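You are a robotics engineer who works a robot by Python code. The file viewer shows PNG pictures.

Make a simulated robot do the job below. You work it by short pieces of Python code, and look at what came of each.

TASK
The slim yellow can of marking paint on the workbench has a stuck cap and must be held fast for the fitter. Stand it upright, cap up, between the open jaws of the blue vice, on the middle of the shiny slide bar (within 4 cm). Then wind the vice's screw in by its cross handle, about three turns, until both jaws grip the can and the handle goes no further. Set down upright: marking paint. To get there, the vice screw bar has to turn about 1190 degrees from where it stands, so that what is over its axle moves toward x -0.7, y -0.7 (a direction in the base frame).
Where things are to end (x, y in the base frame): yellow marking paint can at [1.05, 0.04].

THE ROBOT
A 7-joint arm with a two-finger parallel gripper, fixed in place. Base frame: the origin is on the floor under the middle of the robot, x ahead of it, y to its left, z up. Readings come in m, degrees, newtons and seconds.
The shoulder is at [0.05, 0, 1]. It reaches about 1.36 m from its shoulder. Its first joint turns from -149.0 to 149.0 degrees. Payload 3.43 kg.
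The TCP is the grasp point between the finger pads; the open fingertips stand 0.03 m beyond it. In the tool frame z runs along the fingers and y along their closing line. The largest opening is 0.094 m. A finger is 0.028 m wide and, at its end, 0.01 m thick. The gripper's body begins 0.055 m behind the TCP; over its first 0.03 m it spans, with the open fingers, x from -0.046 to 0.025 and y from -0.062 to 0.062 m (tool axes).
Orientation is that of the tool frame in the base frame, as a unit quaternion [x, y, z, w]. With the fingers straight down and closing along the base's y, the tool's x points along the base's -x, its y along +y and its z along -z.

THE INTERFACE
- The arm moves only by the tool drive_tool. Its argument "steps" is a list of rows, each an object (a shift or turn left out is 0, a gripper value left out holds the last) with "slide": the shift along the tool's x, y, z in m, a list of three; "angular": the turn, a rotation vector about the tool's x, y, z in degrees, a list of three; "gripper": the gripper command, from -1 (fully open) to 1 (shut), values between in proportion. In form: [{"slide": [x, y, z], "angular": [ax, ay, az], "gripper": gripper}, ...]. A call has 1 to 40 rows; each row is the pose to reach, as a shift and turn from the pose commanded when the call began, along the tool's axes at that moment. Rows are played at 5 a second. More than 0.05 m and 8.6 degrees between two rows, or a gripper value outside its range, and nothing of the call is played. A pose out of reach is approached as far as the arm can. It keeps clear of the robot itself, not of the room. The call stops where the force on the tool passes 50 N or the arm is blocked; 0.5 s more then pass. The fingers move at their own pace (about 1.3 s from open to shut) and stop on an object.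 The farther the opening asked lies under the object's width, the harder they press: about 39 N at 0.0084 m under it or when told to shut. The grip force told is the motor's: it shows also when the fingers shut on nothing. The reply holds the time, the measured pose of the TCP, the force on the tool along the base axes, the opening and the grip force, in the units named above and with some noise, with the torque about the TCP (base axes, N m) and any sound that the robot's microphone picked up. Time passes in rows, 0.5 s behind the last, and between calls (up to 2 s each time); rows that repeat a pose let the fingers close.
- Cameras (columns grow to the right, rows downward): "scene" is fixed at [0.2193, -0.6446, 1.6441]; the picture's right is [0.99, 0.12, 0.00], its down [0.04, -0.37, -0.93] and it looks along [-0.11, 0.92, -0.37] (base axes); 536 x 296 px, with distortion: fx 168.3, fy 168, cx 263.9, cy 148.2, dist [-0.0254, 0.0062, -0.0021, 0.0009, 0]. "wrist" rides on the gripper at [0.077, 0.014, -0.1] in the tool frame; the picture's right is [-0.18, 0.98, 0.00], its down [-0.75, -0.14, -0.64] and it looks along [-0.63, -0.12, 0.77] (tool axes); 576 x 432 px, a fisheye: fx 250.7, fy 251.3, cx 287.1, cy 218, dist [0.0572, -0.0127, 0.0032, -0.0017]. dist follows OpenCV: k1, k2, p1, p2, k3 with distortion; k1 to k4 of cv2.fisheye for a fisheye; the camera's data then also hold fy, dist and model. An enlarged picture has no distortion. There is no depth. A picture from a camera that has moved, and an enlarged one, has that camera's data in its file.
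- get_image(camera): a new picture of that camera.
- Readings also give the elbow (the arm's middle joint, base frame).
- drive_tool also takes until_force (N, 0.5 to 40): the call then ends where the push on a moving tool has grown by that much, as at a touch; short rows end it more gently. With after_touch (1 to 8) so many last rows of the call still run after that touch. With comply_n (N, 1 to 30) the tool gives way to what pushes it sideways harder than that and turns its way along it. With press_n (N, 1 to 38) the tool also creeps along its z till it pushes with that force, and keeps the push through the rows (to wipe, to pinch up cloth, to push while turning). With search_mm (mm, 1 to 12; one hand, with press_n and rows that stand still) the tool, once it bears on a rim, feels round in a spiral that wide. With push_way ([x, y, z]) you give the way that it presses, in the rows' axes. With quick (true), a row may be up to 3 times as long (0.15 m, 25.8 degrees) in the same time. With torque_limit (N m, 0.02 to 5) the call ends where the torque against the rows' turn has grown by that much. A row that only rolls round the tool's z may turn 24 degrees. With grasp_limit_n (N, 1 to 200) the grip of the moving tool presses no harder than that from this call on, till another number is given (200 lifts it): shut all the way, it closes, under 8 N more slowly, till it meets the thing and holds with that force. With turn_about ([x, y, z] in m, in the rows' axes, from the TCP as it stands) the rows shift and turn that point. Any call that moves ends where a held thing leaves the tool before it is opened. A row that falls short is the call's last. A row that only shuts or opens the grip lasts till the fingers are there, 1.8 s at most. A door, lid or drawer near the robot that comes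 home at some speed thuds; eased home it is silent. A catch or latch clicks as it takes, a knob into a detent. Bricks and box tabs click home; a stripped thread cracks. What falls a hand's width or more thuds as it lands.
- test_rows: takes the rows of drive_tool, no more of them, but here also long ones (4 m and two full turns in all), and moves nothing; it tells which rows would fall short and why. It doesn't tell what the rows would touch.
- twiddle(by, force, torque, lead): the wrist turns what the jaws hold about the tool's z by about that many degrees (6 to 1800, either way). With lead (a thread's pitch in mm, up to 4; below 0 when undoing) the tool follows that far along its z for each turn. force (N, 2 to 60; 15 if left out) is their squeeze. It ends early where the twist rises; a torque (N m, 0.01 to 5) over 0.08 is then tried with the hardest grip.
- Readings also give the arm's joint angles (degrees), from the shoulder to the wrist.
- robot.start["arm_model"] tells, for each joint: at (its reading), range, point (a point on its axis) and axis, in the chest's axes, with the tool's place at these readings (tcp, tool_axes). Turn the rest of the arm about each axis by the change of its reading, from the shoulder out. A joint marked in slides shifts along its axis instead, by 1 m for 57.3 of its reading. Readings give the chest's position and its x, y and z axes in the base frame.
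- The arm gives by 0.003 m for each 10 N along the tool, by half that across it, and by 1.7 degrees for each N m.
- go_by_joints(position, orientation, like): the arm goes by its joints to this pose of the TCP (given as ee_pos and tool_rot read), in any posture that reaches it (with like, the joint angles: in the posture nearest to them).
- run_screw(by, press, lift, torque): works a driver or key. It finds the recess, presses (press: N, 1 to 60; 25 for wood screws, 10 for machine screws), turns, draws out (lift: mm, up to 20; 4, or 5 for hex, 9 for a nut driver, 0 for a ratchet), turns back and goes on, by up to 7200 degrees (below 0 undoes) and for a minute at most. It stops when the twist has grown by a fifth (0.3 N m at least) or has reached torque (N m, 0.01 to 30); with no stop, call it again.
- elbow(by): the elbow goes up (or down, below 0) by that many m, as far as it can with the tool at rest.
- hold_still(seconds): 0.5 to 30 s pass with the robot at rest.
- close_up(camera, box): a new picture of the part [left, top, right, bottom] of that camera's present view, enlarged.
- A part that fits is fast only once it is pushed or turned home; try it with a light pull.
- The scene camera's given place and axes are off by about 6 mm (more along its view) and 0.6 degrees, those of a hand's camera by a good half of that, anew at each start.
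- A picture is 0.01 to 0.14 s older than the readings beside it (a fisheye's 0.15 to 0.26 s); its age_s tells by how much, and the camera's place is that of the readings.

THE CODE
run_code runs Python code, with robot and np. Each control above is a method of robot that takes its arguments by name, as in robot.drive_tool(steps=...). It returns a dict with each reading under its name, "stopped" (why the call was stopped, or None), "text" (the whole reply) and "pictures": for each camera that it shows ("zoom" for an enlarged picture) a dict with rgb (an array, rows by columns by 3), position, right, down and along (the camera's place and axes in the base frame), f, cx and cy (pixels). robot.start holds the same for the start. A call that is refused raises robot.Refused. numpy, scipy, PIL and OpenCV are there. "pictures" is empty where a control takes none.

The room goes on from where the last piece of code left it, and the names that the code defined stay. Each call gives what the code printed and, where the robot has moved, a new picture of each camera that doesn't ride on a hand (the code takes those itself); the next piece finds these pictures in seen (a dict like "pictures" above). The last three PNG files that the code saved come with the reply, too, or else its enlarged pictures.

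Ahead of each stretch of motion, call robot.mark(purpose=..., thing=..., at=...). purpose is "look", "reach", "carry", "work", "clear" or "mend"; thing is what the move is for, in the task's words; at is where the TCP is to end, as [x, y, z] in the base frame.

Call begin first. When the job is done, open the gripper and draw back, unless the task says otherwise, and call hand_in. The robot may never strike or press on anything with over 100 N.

Request:
begin()

```text
The code runs in /workdir/runs/start0.
time_s: 0.0
ee_pos: [0.7743, 0.6141, 1.2025]
tool_rot: [0.0, 1.0, 0.0, 0.0]
contact_force: [0.2, 0.6, 0.0]
wrist_torque: [0.0, 0.01, 0.01]
grip_width: 0.0942
finger_force: 0.1
joint angles: [-40.3, 113.0, 13.6, 16.8, 0.0, -113.0, 40.3]
elbow: [0.7021, 0.5542, 1.3626]
chest position: [0.0003, -0.0003, 1.0004]
chest axes: [[1.0, 0.0, 0.0], [0.0, 1.0, 0.0], [0.0, 0.0, 1.0]]
at 0 s; pictures: scene
```

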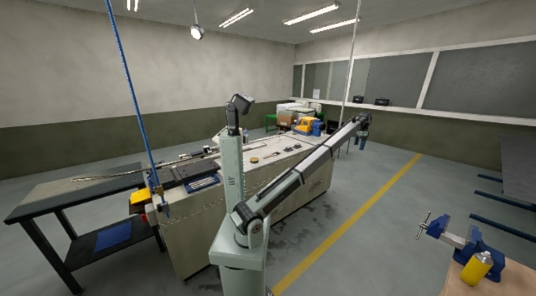

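```python
import pprint
print(robot.start.keys())
pprint.pprint(robot.start['arm_model'])
from PIL import Image
r=robot.close_up(camera='scene',box=[400,190,536,296])
print(r['text'])
z=r['pictures']['zoom']
print({k:v for k,v in z.items() if k!='rgb'}, z['rgb'].shape)
Image.fromarray(z['rgb']).save('z0.png')
z0=z
r=robot.get_image(camera='wrist')
w0=r['pictures']['wrist']
print({k:v for k,v in w0.items() if k!='rgb'})
Image.fromarray(w0['rgb']).save('w0.png')
s=robot.start['pictures']['scene']
Image.fromarray(s['rgb']).resize((1608,888),Image.LANCZOS).save('s0.png')
```

```text
dict_keys(['stopped', 'text', 'time_s', 'ee_pos', 'tool_rot', 'contact_force', 'wrist_torque', 'grip_width', 'finger_force', 'joint angles', 'elbow', 'chest position', 'chest axes', 'pictures', 'arm_model'])
{'at': [-40.32, 112.96, 13.61, 16.8, 0.0, -112.96, 40.31],
 'axis': [[0.0, 0.0, -1.0],
          [0.647, -0.7625, 0.0],
          [0.7021, 0.5957, 0.3901],
          [0.7021, 0.5957, 0.3901],
          [0.7021, 0.5957, 0.3901],
          [0.647, -0.7625, 0.0001],
          [0.0001, 0.0, -1.0]],
 'point': [[0.05, 0.0, -0.13],
           [0.05, 0.0, 0.0],
           [0.4836, 0.3679, 0.2409],
           [0.7035, 0.5546, 0.3631],
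           [0.7035, 0.5546, 0.3631],
           [0.7737, 0.6141, 0.4022],
           [0.7738, 0.6141, 0.3372]],
 'range': [[-147.0, 147.0],
           [38.0, 138.0],
           [0.0, 19.0],
           [0.0, 19.0],
           [-164.0, 164.0],
           [-115.0, 115.0],
           [-172.0, 172.0]],
 'slides': [False, False, True, True, False, False, False],
 'tcp': [0.7738, 0.6141, 0.2022],
 'tool_axes': [[-1.0, 0.0, -0.0001], [0.0, 1.0, 0.0], [0.0001, 0.0, -1.0]]}
2.66 times; it has an f, cx and cy of its own
{'position': array([ 0.2193, -0.6446,  1.6441]), 'right': array([0.9932, 0.1167, 0.    ]), 'down': array([ 0.0429, -0.3652, -0.9299]), 'along': array([-0.1085,  0.9236, -0.3677]), 'f': 447.9, 'cx': -215.2, 'cy': -113.9, 'age_s': 0.102} (294, 536, 3)
{'position': array([0.6981, 0.6284, 1.3025]), 'right': array([0.1833, 0.983 , 0.0014]), 'down': array([ 0.7532, -0.1413,  0.6425]), 'along': array([ 0.6317, -0.1167, -0.7663]), 'f': 250.7, 'cx': 287.1, 'cy': 218.0, 'fy': 251.3, 'dist': array([ 0.0572, -0.0127,  0.0032, -0.0017]), 'model': 'fisheye', 'age_s': 0.244}
at 0 s; pictures: z0.png, w0.png, s0.png
```

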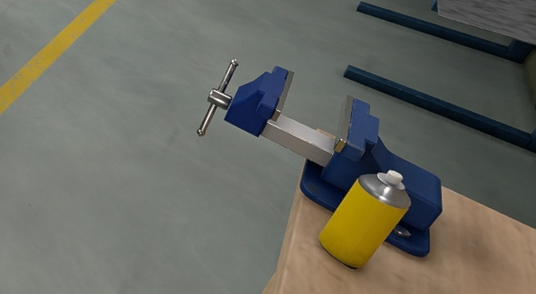

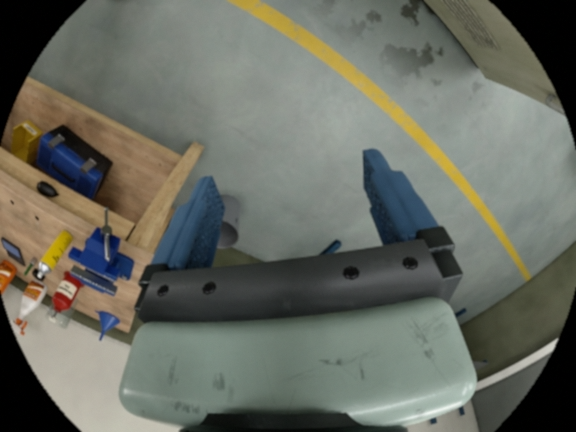

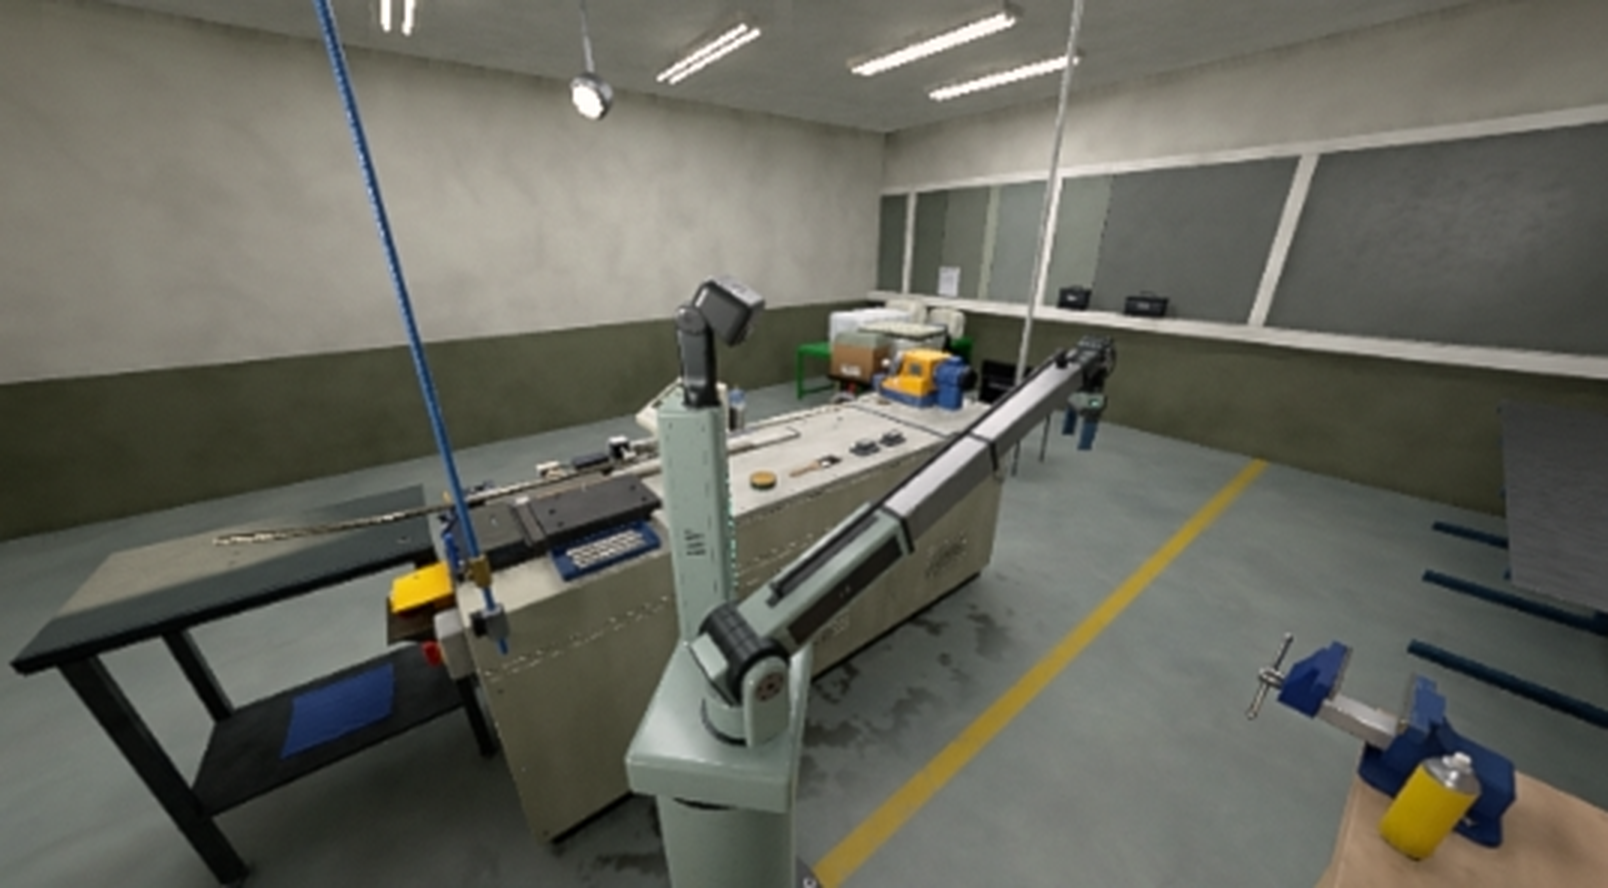

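```python
def cu(cam,box,name,scale=2):
    r=robot.close_up(camera=cam,box=box)
    z=r['pictures']['zoom']
    print(name,r['text'],{k:v for k,v in z.items() if k!='rgb'}, z['rgb'].shape)
    im=Image.fromarray(z['rgb'])
    im.resize((im.width*scale,im.height*scale),Image.LANCZOS).save(name+'.png')
    return z
zs1=cu('scene',[410,203,500,253],'zs1')
zs2=cu('scene',[440,243,530,293],'zs2')
zw1=cu('wrist',[10,195,160,315],'zw1')
```

```text
zs1 5.60 times; it has an f, cx and cy of its own {'position': array([ 0.2193, -0.6446,  1.6441]), 'right': array([0.9932, 0.1167, 0.    ]), 'down': array([ 0.0429, -0.3652, -0.9299]), 'along': array([-0.1085,  0.9236, -0.3677]), 'f': 942.5, 'cx': -825.3, 'cy': -314.8, 'age_s': 0.102} (294, 536, 3)
zs2 5.65 times; it has an f, cx and cy of its own {'position': array([ 0.2193, -0.6446,  1.6441]), 'right': array([0.9932, 0.1167, 0.    ]), 'down': array([ 0.0429, -0.3652, -0.9299]), 'along': array([-0.1085,  0.9236, -0.3677]), 'f': 950.1, 'cx': -1006.9, 'cy': -553.0, 'age_s': 0.102} (294, 536, 3)
zw1 1.69 times; it has an f, cx and cy of its own {'position': array([0.6981, 0.6284, 1.3025]), 'right': array([0.1833, 0.983 , 0.0014]), 'down': array([ 0.7532, -0.1413,  0.6425]), 'along': array([ 0.6317, -0.1167, -0.7663]), 'f': 423.3, 'cx': 807.8, 'cy': 177.7, 'age_s': 0.244} (576, 576, 3)
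at 0 s; pictures: zs1.png, zs2.png, zw1.png
```

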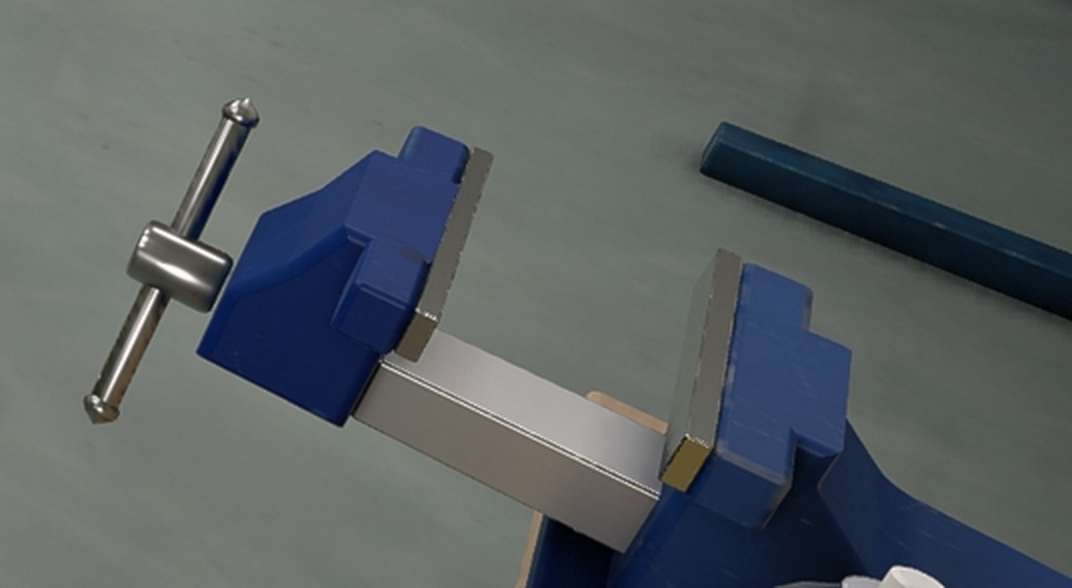

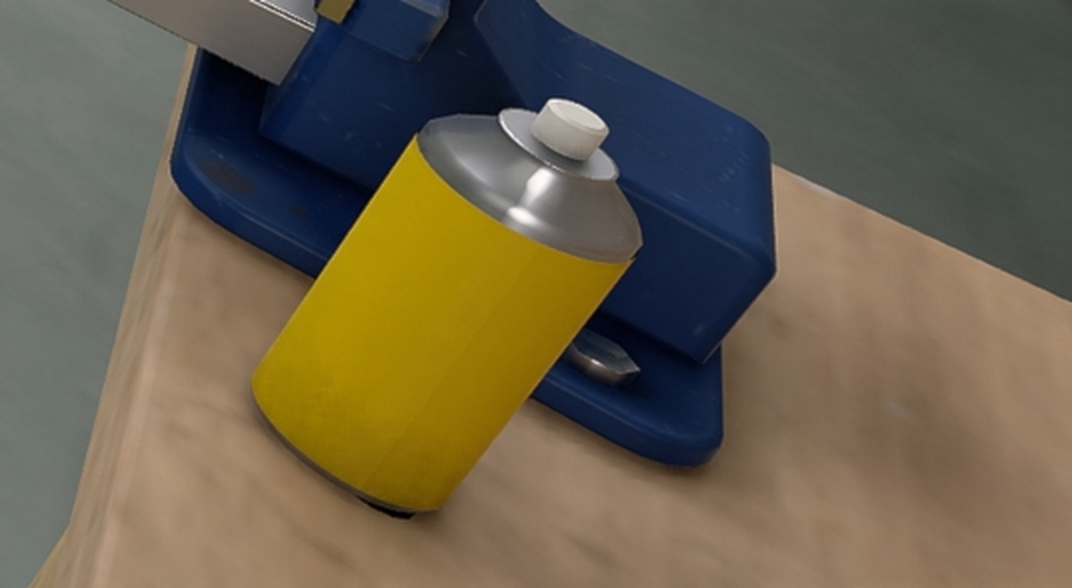

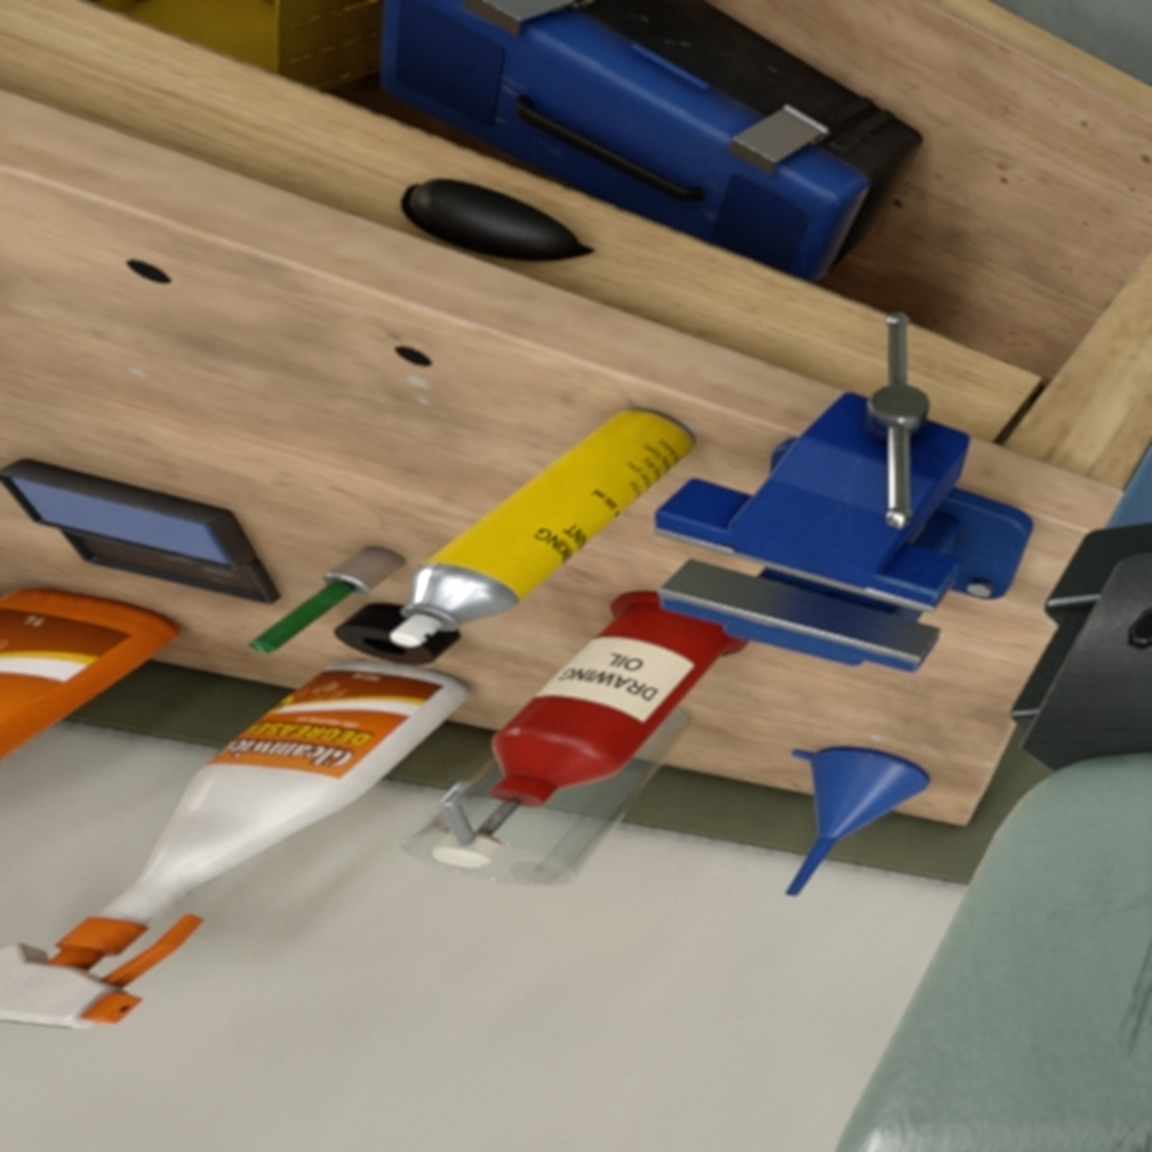

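```python
import cv2
from scipy.spatial.transform import Rotation as Rot, Slerp
np.set_printoptions(precision=4,suppress=True,linewidth=160)
def ray(p,u,v,s=1):
    u=(u+0.5)/s-0.5; v=(v+0.5)/s-0.5
    fx=p['f']; fy=p.get('fy',fx)
    if 'dist' in p and p.get('dist') is not None:
        K=np.array([[fx,0,p['cx']],[0,fy,p['cy']],[0,0,1.]])
        pt=np.array([[[u,v]]],float)
        if p.get('model')=='fisheye': x,y=cv2.fisheye.undistortPoints(pt,K,np.array(p['dist'],float))[0,0]
        else: x,y=cv2.undistortPoints(pt,K,np.array(p['dist'],float))[0,0]
    else:
        x=(u-p['cx'])/fx; y=(v-p['cy'])/fy
    d=np.array(p['along'])+x*np.array(p['right'])+y*np.array(p['down'])
    return np.array(p['position']),d/np.linalg.norm(d)
def tri(*rays):
    A=np.zeros((3,3));b=np.zeros(3)
    for o,d in rays:
        M=np.eye(3)-np.outer(d,d);A+=M;b+=M@o
    X=np.linalg.solve(A,b)
    return X,[round(float(np.linalg.norm(np.cross(X-o,d))),4) for o,d in rays]
def proj(p,X,s=1):
    X=np.atleast_2d(X)-np.array(p['position'])
    c=np.stack([X@np.array(p['right']),X@np.array(p['down']),X@np.array(p['along'])],1)
    fx=p['f']; fy=p.get('fy',fx)
    if p.get('model')=='fisheye':
        r=np.hypot(c[:,0],c[:,1]);th=np.arctan2(r,c[:,2]);k=p['dist']
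        td=th*(1+k[0]*th**2+k[1]*th**4+k[2]*th**6+k[3]*th**8)
        x=c[:,0]/r*td;y=c[:,1]/r*td
    else:
        x=c[:,0]/c[:,2];y=c[:,1]/c[:,2]
    return (np.stack([fx*x+p['cx'],fy*y+p['cy']],1)+0.5)*s-0.5
def onz(r,z):
    o,d=r; return o+d*(z-o[2])/d[2]
F={'knob_top':((zs1,241,112),(897,519)),'knob_bot':((zs1,100,407),(897,320)),'hub_end':((zs1,143,250),(898,404)),
'cap':((zs2,577,117),(405,637)),'fix_top_L':((zs1,686,436),(661,592)),'fix_top_R':((zs1,720,250),(919,658)),'fix_bot_L':((zs1,663,481),(692,561)),
'mov_top_L':((zs1,438,321),(655,533)),'mov_top_R':((zs1,492,154),(935,609)),'can_bot':((zs2,350,445),(655,440))}
P0={}
for k,(a,b) in F.items():
    P0[k],e=tri(ray(*a,2),ray(zw1,*b,2));print(k,P0[k],e)
```

```text
knob_top [1.0099 0.1457 0.992 ] [0.0088, 0.0088]
knob_bot [0.9552 0.0939 0.8595] [0.0085, 0.0085]
hub_end [0.9757 0.1258 0.9253] [0.0081, 0.0081]
cap [ 0.9989 -0.1221  1.0432] [0.0075, 0.0075]
fix_top_L [ 1.0326 -0.0296  1.0018] [0.0069, 0.0069]
fix_top_R [1.1331 0.0685 1.0016] [0.0093, 0.0093]
fix_bot_L [ 1.0331 -0.0302  0.9788] [0.0073, 0.0073]
mov_top_L [0.9848 0.0169 1.0018] [0.0081, 0.0081]
mov_top_R [1.0863 0.1168 1.0012] [0.0106, 0.0106]
can_bot [ 1.0013 -0.1236  0.8806] [0.0038, 0.0038]
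at 0 s; pictures: none, as the robot has not moved
```

```python
Rdown=Rot.from_quat([0,1,0,0])
def Ryaw(a): return Rot.from_euler('z',a,degrees=True)*Rdown
p_start=np.array(robot.start['ee_pos'])
Rc_t=Rdown.inv().as_matrix()@np.stack([w0['right'],w0['down'],w0['along']],1)
pc_t=Rdown.inv().apply(w0['position']-p_start)
print(Rc_t,pc_t)
def camat(p,R):
    M=R.as_matrix()@Rc_t
    c=dict(w0);c.update(position=p+R.apply(pc_t),right=M[:,0],down=M[:,1],along=M[:,2]);return c
p_pre=np.array([0.997,-0.123,1.11])
ims=[]
for f in [0.45,0.6,0.7,0.8,0.9,1.0]:
    p=p_start+(p_pre-p_start)*f
    c=camat(p,Ryaw(45*min(1,f/0.7)))
    im=w0['rgb'].copy()
    for k,X in P0.items():
        u,v=proj(c,X)[0]
        cv2.circle(im,(int(u),int(v)),3,(255,0,0),-1);cv2.putText(im,k,(int(u)+3,int(v)),0,0.35,(255,255,0))
    cv2.putText(im,str(f)+str(p),(100,20),0,0.5,(255,255,255))
    ims.append(im)
Image.fromarray(np.vstack([np.hstack(ims[:3]),np.hstack(ims[3:])])).save('plan.png')
```

```text
[[-0.1833 -0.7532 -0.6317]
 [ 0.983  -0.1413 -0.1167]
 [-0.0014 -0.6425  0.7663]] [ 0.0762  0.0143 -0.1   ]
at 0 s; pictures: plan.png
```

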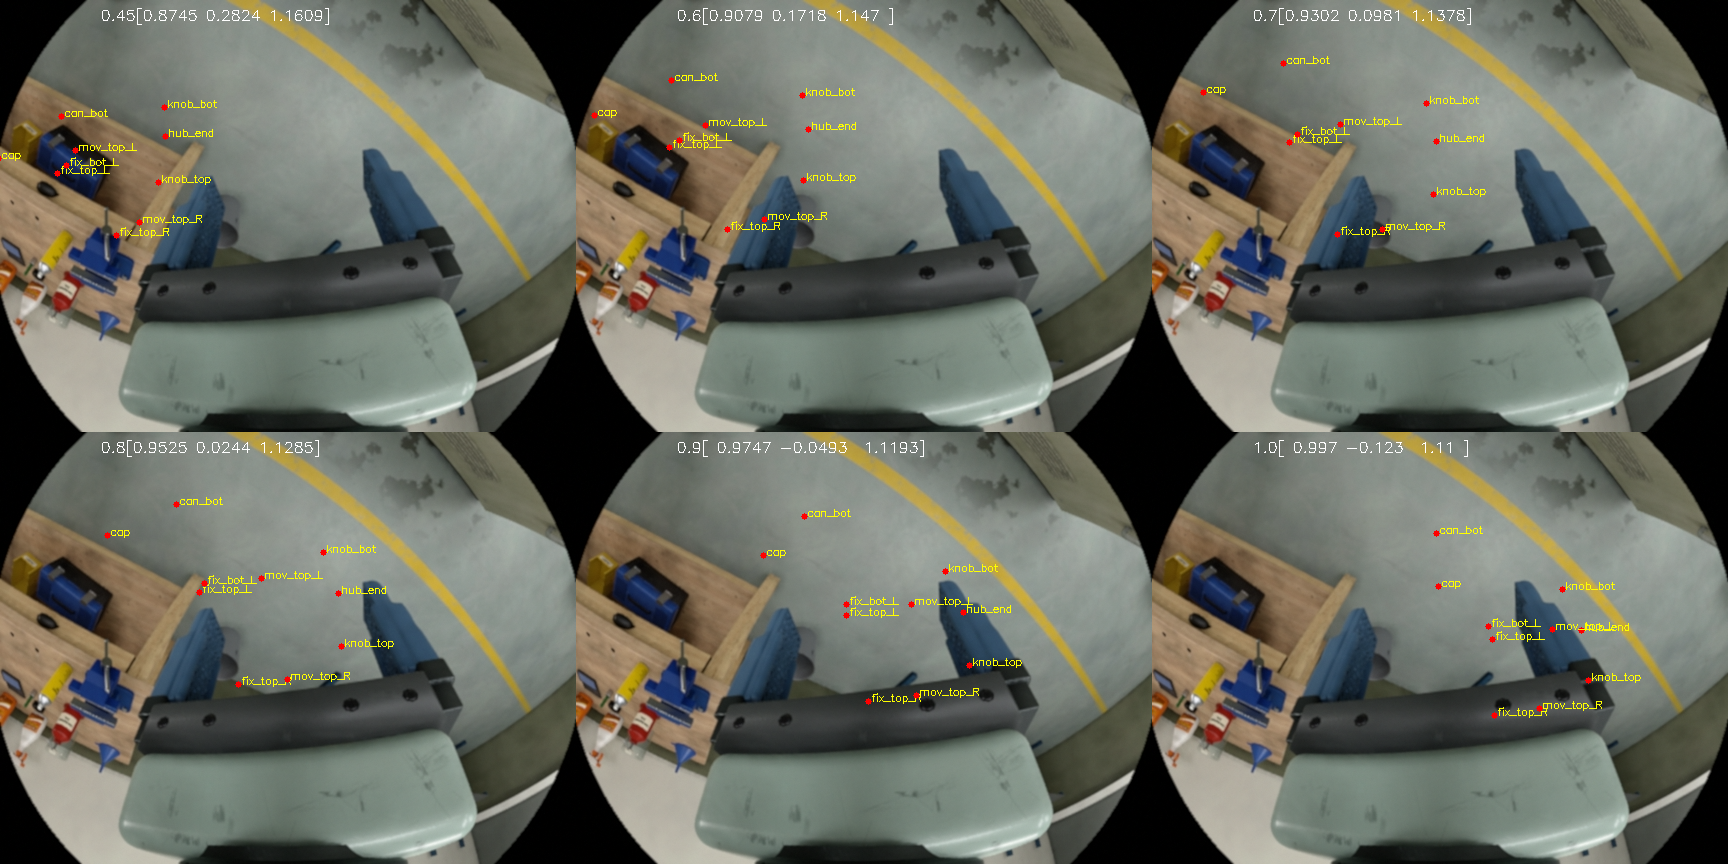

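```python
zw0a=cu('wrist',[62,200,142,300],'zw0a')
zw0b=cu('wrist',[22,225,82,285],'zw0b')
zw0c=cu('wrist',[150,120,450,280],'zw0c')
```

```text
zw0a 3.90 times; it has an f, cx and cy of its own {'position': array([0.6981, 0.6284, 1.3025]), 'right': array([0.1833, 0.983 , 0.0014]), 'down': array([ 0.7532, -0.1413,  0.6425]), 'along': array([ 0.6317, -0.1167, -0.7663]), 'f': 976.7, 'cx': 1201.3, 'cy': 115.4, 'age_s': 0.244} (576, 576, 3)
zw0b 3.62 times; it has an f, cx and cy of its own {'position': array([0.6981, 0.6284, 1.3025]), 'right': array([0.1833, 0.983 , 0.0014]), 'down': array([ 0.7532, -0.1413,  0.6425]), 'along': array([ 0.6317, -0.1167, -0.7663]), 'f': 906.4, 'cx': 1496.4, 'cy': 83.7, 'age_s': 0.244} (576, 576, 3)
zw0c 1.63 times; it has an f, cx and cy of its own {'position': array([0.6981, 0.6284, 1.3025]), 'right': array([0.1833, 0.983 , 0.0014]), 'down': array([ 0.7532, -0.1413,  0.6425]), 'along': array([ 0.6317, -0.1167, -0.7663]), 'f': 409.6, 'cx': 256.9, 'cy': 324.9, 'age_s': 0.244} (576, 576, 3)
at 0 s; pictures: zw0a.png, zw0b.png, zw0c.png
```

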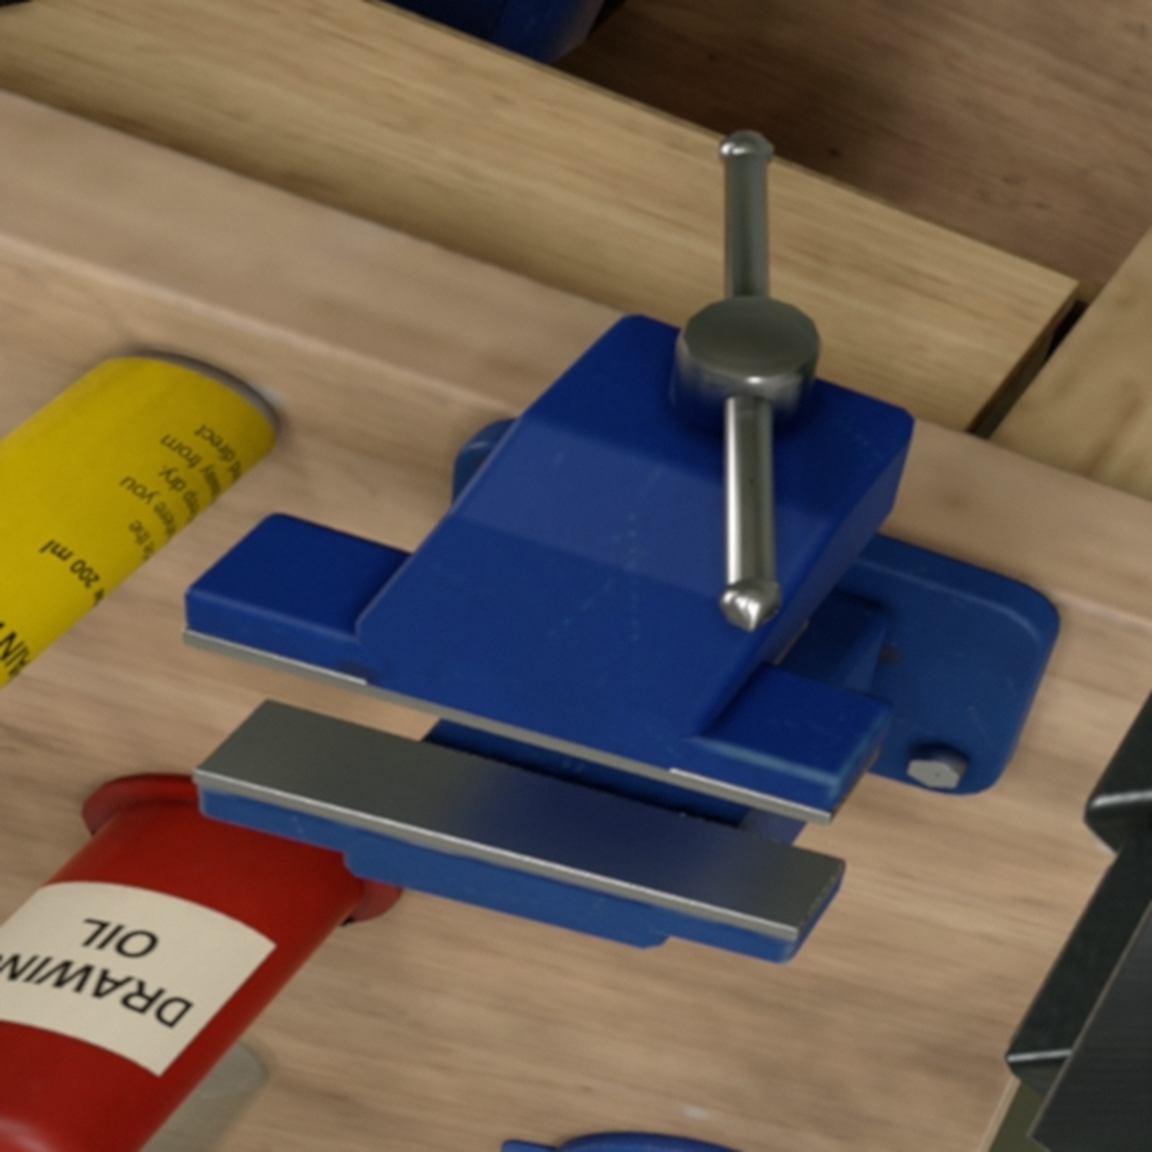

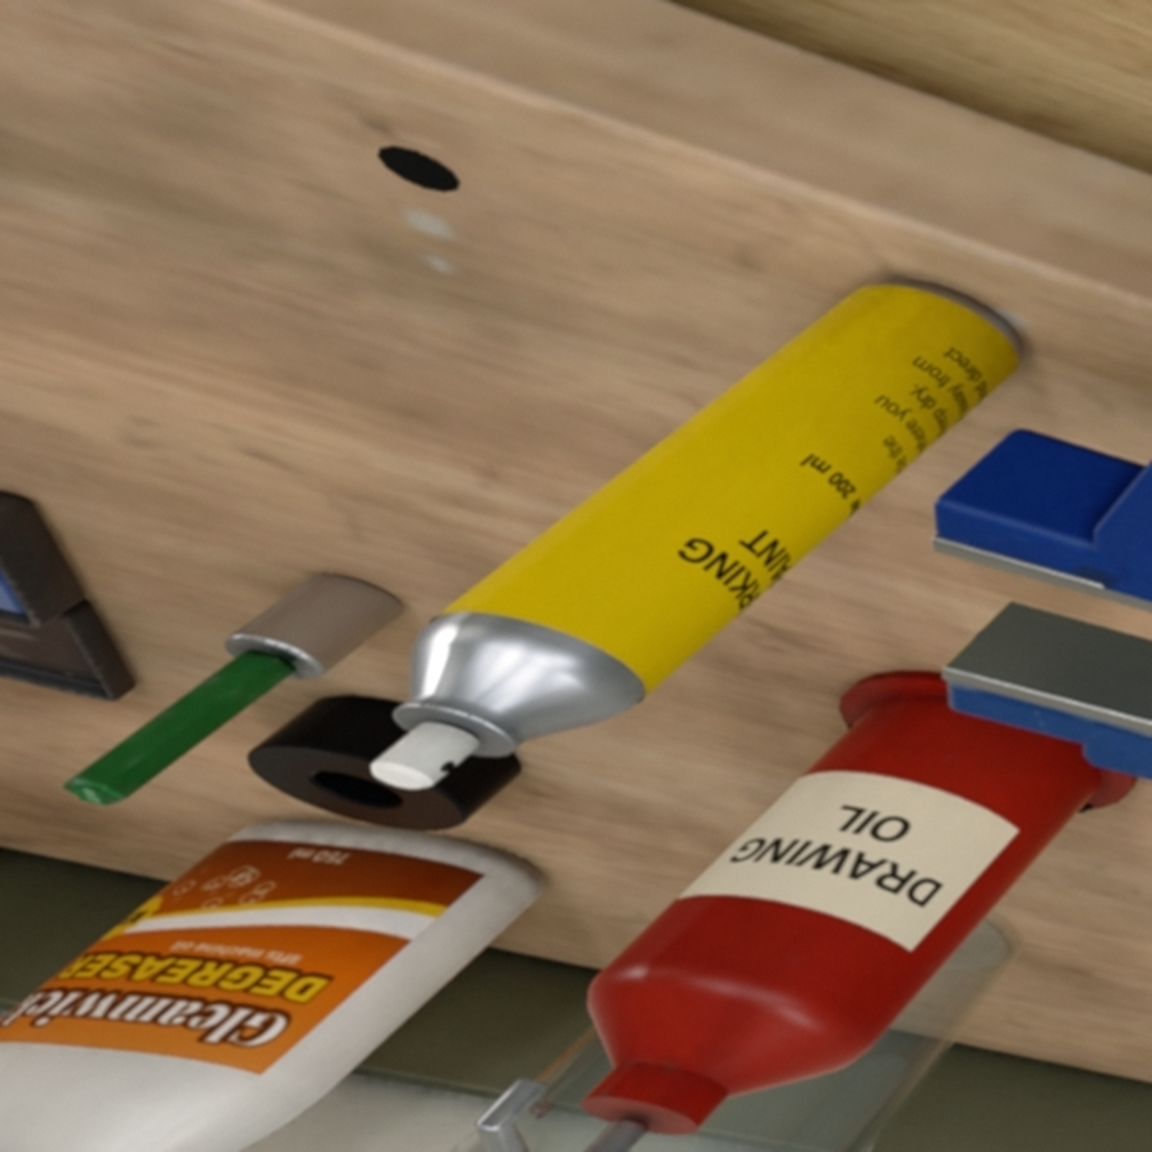

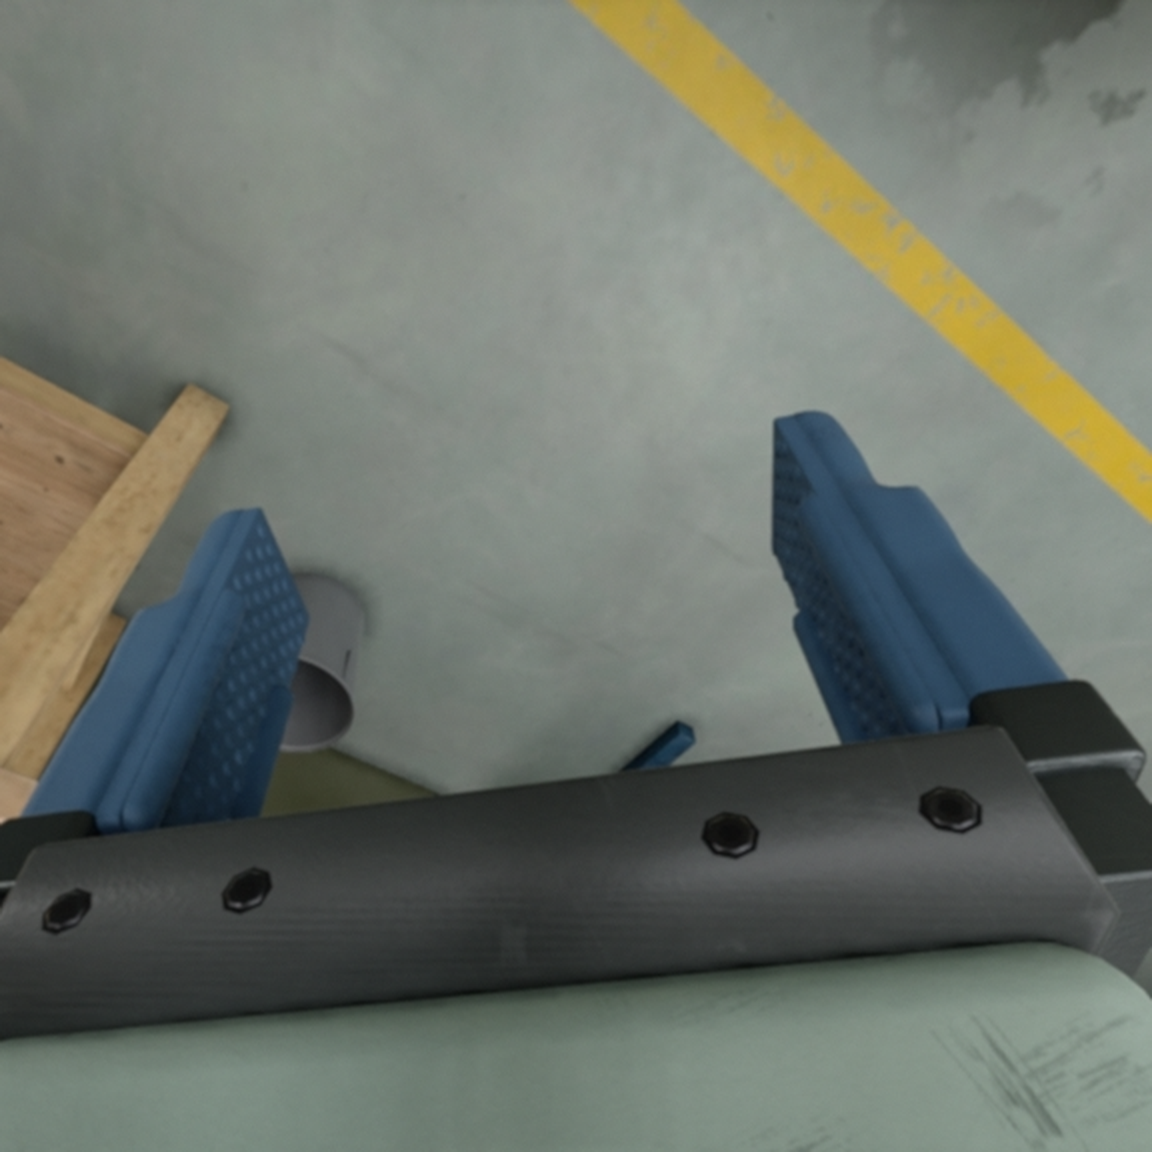

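```python
S={'p':np.array([0.7738,0.6141,1.2022]),'R':Rdown}
def rows_for(poses):
    rows=[]
    for ps in poses:
        p,R=ps[0],ps[1]
        row={'slide':[float(x) for x in S['R'].inv().apply(p-S['p'])],'angular':[float(x) for x in (S['R'].inv()*R).as_rotvec(degrees=True)]}
        if len(ps)>2 and ps[2] is not None: row['gripper']=float(ps[2])
        rows.append(row)
    return rows
LOG=[]
def drive(poses,**kw):
    r=robot.drive_tool(steps=rows_for(poses),**kw)
    LOG.append(r)
    if r['stopped']:
        S['p']=np.array(r['ee_pos']);S['R']=Rot.from_quat(r['tool_rot'])
    else:
        S['p']=np.array(poses[-1][0]);S['R']=poses[-1][1]
    print(r['text']); print('stopped',r['stopped'],'cmd',poses[-1][0],'rot err',(Rot.from_quat(r['tool_rot'])*poses[-1][1].inv()).as_rotvec(degrees=True))
    return r
def ease(n,a=0.25):
    t=np.linspace(0,1,n*50+1);v=np.minimum(1,np.minimum(t,1-t)/a);v=np.sin(v*np.pi/2)
    s=np.cumsum(v);s=(s-s[0])/(s[-1]-s[0]);return s[50::50]
def line(p1,R1,n,g=None):
    sl=Slerp([0,1],Rot.concatenate([S['R'],R1]))
    return [(S['p']+(np.array(p1)-S['p'])*s,sl(min(1,s)),g) for s in ease(n)]
def wpic(name,s=2):
    w=robot.get_image(camera='wrist')['pictures']['wrist']
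    im=Image.fromarray(w['rgb']);im.resize((im.width*s,im.height*s),Image.LANCZOS).save(name+'.png');return w
pA=S['p']+(p_pre-S['p'])*0.785
poses=line(pA,Ryaw(44.5),17)
print(robot.test_rows(steps=rows_for(poses))['text'])
robot.mark(purpose='reach',thing='yellow marking paint can',at=[0.997,-0.123,1.0])
rA=drive(poses)
wA=wpic('wA')
```

```text
would fall short: row 6, 7, 8, 9, 10, 11, 12, 13, 14, 15, 16, 17 (row 6: the arm would meet the robot's body; short by 0.019 m and 1.0 degrees; another posture of the arm reaches the last pose)
time_s: 2.5
ee_pos: [0.8245, 0.4496, 1.1808]
tool_rot: [-0.111, 0.994, -0.001, 0.001]
contact_force: [0.2, 0.9, 0.7]
wrist_torque: [0.01, 0.03, 0.01]
grip_width: 0.0942
finger_force: 0.1
joint angles: [-30.2, 113.0, 12.0, 15.1, -0.2, -113.1, 17.3]
elbow: [0.7453, 0.4032, 1.3399]
out of reach, approached as far as the arm can: row 6 (row 6: the arm would meet the robot's body; short by 0.022 m and 2.0 degrees)
joints allow a turn about the tool's z of: [150.0, 0.0]
chest position: [0.0003, -0.0003, 1.0004]
chest axes: [[1.0, 0.0, 0.0], [0.0, 1.0, 0.0], [0.0, 0.0, 1.0]]
stopped None cmd [0.949  0.0355 1.1298] rot err [ -0.0635  -0.1514 -31.7563]
at 2 s; pictures: scene, wA.png
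```

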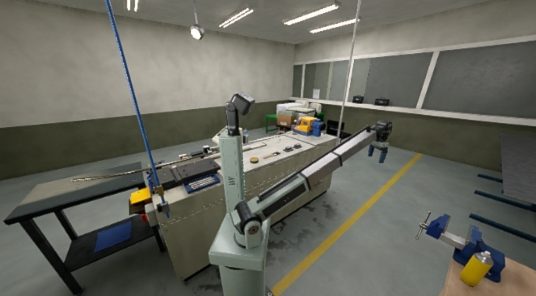

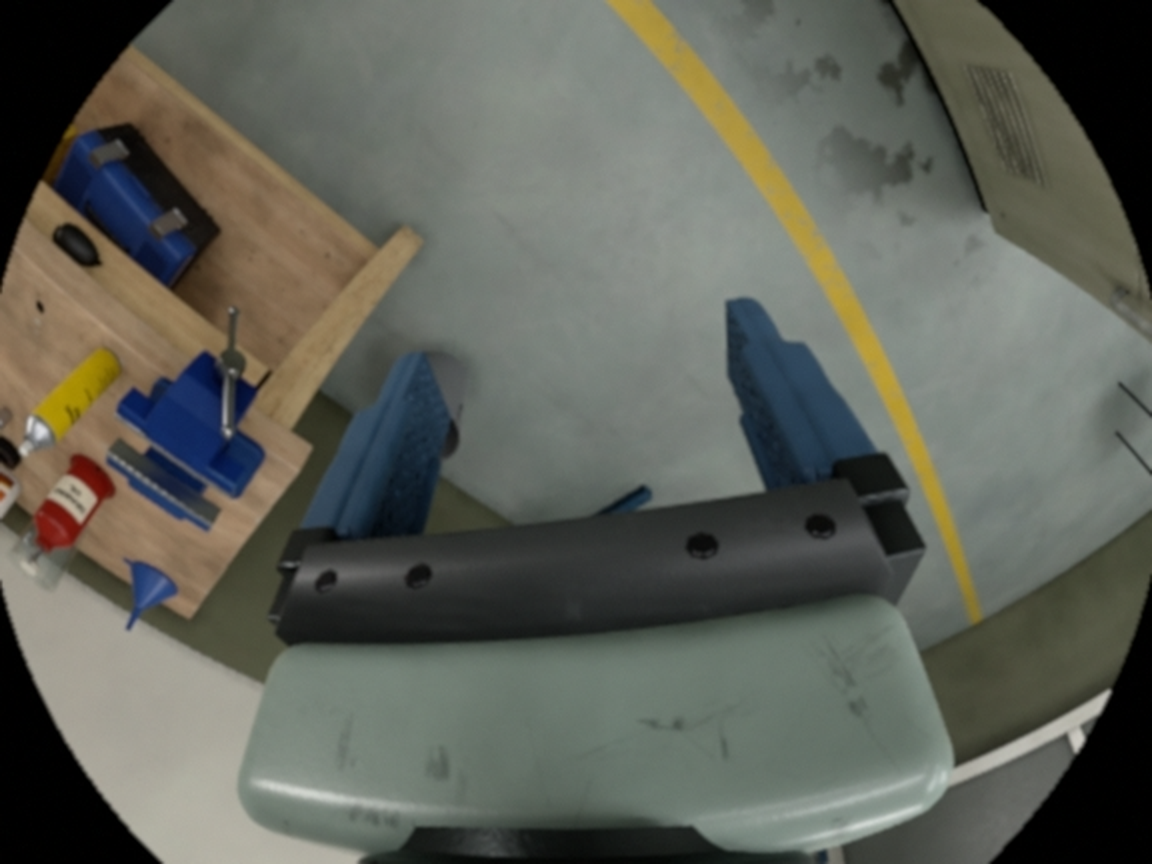

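```python
S['p']=np.array(rA['ee_pos']);S['R']=Rot.from_quat(rA['tool_rot'])
print(rA['tool_rot'],{k:v for k,v in wA.items() if k!='rgb'})
def tool_from_cam(c):
    M=np.stack([c['right'],c['down'],c['along']],1)@np.linalg.inv(Rc_t)
    R=Rot.from_matrix(M);return c['position']-R.apply(pc_t),R
print(tool_from_cam(wA)[0],tool_from_cam(wA)[1].as_quat())
def test(poses):
    t=robot.test_rows(steps=rows_for(poses));return t
def lean(poses,deg):
    out=[];n=len(poses)
    for s,(p,R,g) in zip(ease(n),poses):
        rad=p-np.array([0.05,0,p[2]]);rad/=np.linalg.norm(rad)
        ax=np.cross(rad,[0,0,1])
        out.append((p,Rot.from_rotvec(ax*deg*np.sin(np.pi*s),degrees=True)*R,g))
    return out
rest=[(p_pre,Ryaw(44.5)),(np.array([0.997,-0.123,1.0]),Ryaw(44.5)),(np.array([0.997,-0.123,1.16]),Ryaw(44.5)),(np.array([1.055,0.04,1.16]),Ryaw(44.5)),(np.array([1.055,0.04,1.07]),Ryaw(44.5))]
for deg in [0,3,6,10,15]:
    t=test(lean(line(pA,Ryaw(44.5),13),deg)+rest)
    print(deg,t)
zwAa=cu('wrist',[48,148,140,272],'zwAa')
zwAb=cu('wrist',[5,170,65,232],'zwAb')
```

```text
[-0.111, 0.994, -0.001, 0.001] {'position': array([0.7472, 0.4474, 1.2808]), 'right': array([-0.0385,  0.9993, -0.0044]), 'down': array([0.7654, 0.0324, 0.6427]), 'along': array([ 0.6424,  0.0214, -0.7661]), 'f': 250.7, 'cx': 287.1, 'cy': 218.0, 'fy': 251.3, 'dist': array([ 0.0572, -0.0127,  0.0032, -0.0017]), 'model': 'fisheye', 'age_s': 0.237}
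[0.8247 0.4497 1.1808] [-0.1112  0.9938 -0.0029 -0.    ]
0 {'stopped': None, 'text': "would fall short: row 1, 2, 3, 4, 5, 6, 7, 8, 9, 10, 11, 12, 13, 14, 15, 16, 17, 18 (row 1: the arm would meet the robot's body; short by 0.009 m and 1.0 degrees; another posture of the arm reaches the last pose)", 'would fall short': "row 1, 2, 3, 4, 5, 6, 7, 8, 9, 10, 11, 12, 13, 14, 15, 16, 17, 18 (row 1: the arm would meet the robot's body; short by 0.009 m and 1.0 degrees; another posture of the arm reaches the last pose)", 'pictures': {}}
3 {'stopped': None, 'text': 'every row is in reach', 'every row is in reach': '', 'pictures': {}}
6 {'stopped': None, 'text': 'every row is in reach', 'every row is in reach': '', 'pictures': {}}
10 {'stopped': None, 'text': 'every row is in reach', 'every row is in reach': '', 'pictures': {}}
15 {'stopped': None, 'text': 'every row is in reach', 'every row is in reach': '', 'pictures': {}}
zwAa 3.28 times; it has an f, cx and cy of its own {'position': array([0.7472, 0.4474, 1.2808]), 'right': array([-0.0385,  0.9993, -0.0044]), 'down': array([0.7654, 0.0324, 0.6427]), 'along': array([ 0.6424,  0.0214, -0.7661]), 'f': 822.4, 'cx': 1110.5, 'cy': 326.7, 'age_s': 0.237} (576, 576, 3)
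zwAb 3.21 times; it has an f, cx and cy of its own {'position': array([0.7472, 0.4474, 1.2808]), 'right': array([-0.0385,  0.9993, -0.0044]), 'down': array([0.7654, 0.0324, 0.6427]), 'along': array([ 0.6424,  0.0214, -0.7661]), 'f': 804.3, 'cx': 1502.3, 'cy': 378.8, 'age_s': 0.237} (576, 576, 3)
at 2 s; pictures: scene, zwAa.png, zwAb.png
```

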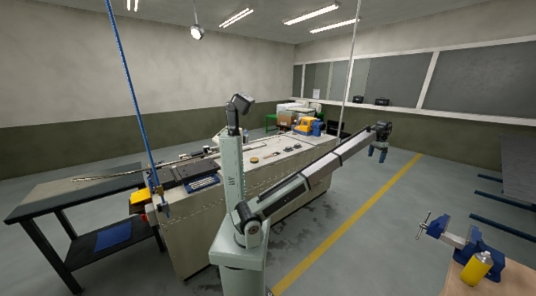

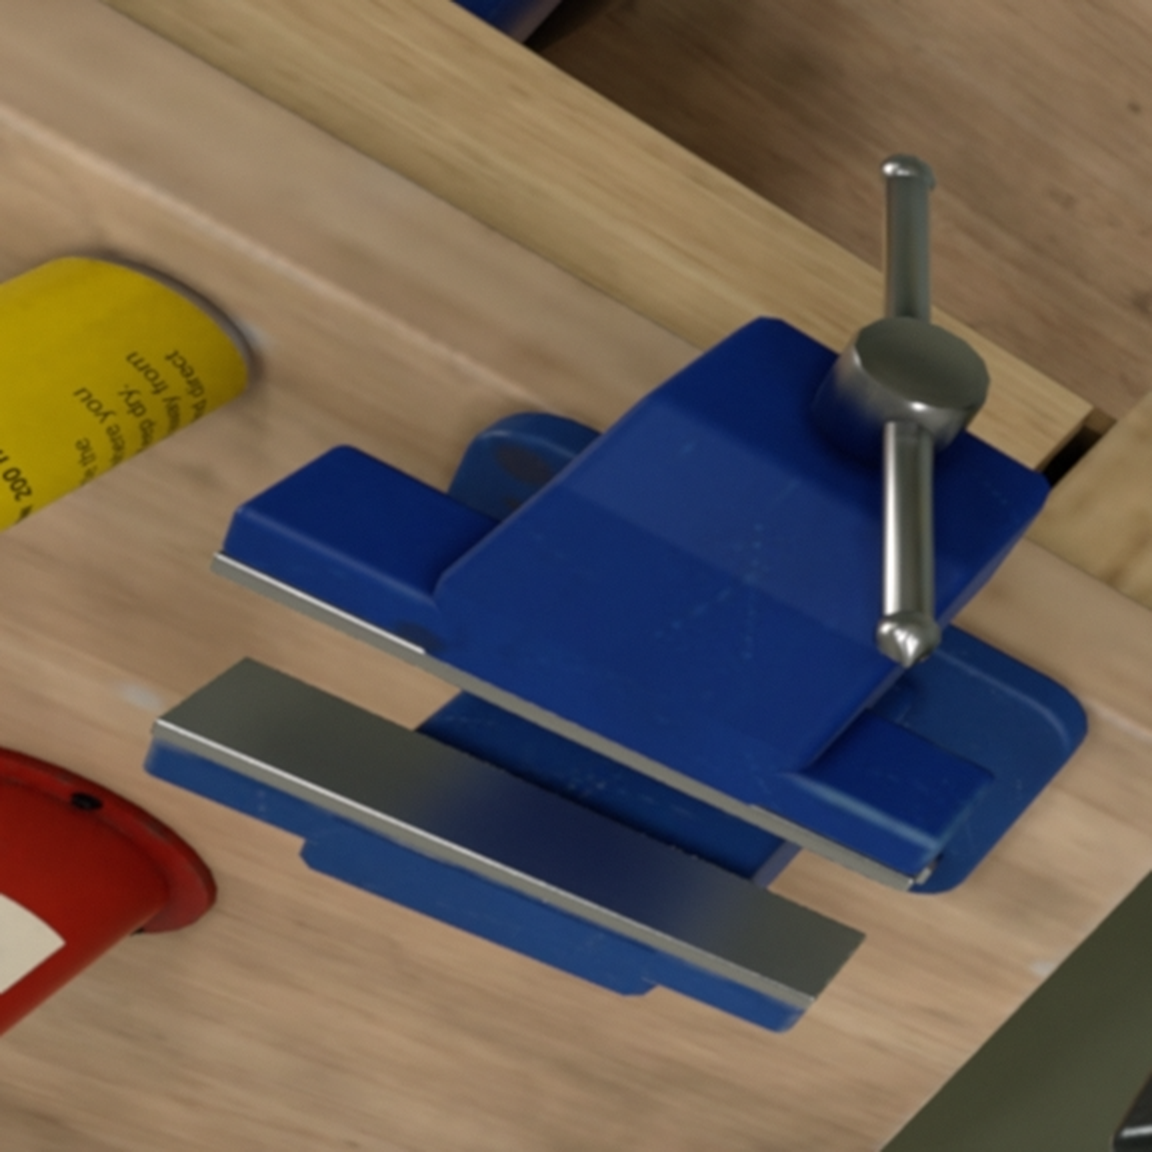

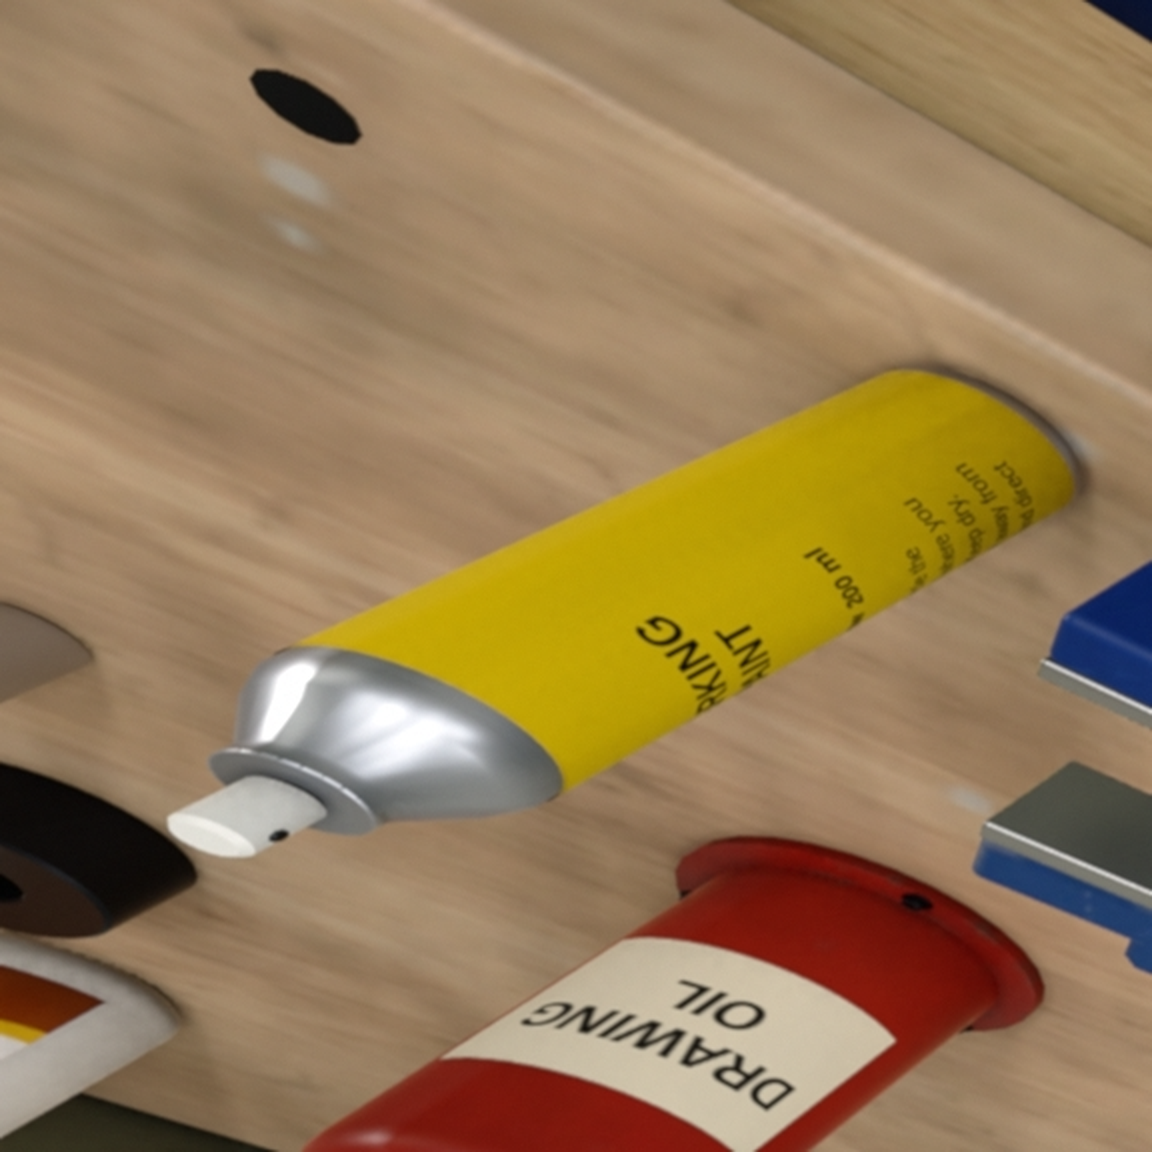

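```python
def drive(poses,**kw):
    t=test(poses)
    if 'every row is in reach' not in t['text']:
        raise RuntimeError(t['text'])
    r=robot.drive_tool(steps=rows_for(poses),**kw)
    LOG.append(r)
    if r['stopped'] or 'out of reach' in r['text']:
        S['p']=np.array(r['ee_pos']);S['R']=Rot.from_quat(r['tool_rot'])
    else:
        S['p']=np.array(poses[-1][0]);S['R']=poses[-1][1]
    print(r['text']); print('stopped',r['stopped'],'cmd',poses[-1][0],'rot err',(Rot.from_quat(r['tool_rot'])*poses[-1][1].inv()).as_rotvec(degrees=True))
    return r
rB=drive(lean(line(pA,Ryaw(44.5),13),5))
wB=wpic('wB')
print(tool_from_cam(wB)[0],(tool_from_cam(wB)[1]*Ryaw(44.5).inv()).as_rotvec(degrees=True))
```

```text
time_s: 5.4
ee_pos: [0.9458, 0.0347, 1.1307]
tool_rot: [-0.38, 0.925, 0.001, 0.001]
contact_force: [-0.4, 0.1, -0.5]
wrist_torque: [0.01, 0.02, 0.0]
grip_width: 0.0942
finger_force: 0.0
joint angles: [-2.3, 110.3, 11.7, 14.4, 0.2, -110.2, -42.3]
elbow: [0.8545, 0.0312, 1.2976]
joints allow a turn about the tool's z of: [210.0, -130.0]
chest position: [0.0003, -0.0003, 1.0004]
chest axes: [[1.0, 0.0, 0.0], [0.0, 1.0, 0.0], [0.0, 0.0, 1.0]]
stopped None cmd [0.949  0.0355 1.1298] rot err [ 0.1494 -0.0627  0.1668]
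[0.9463 0.0362 1.13  ] [0.1732 0.0025 0.0817]
at 5 s; pictures: scene, wB.png
```

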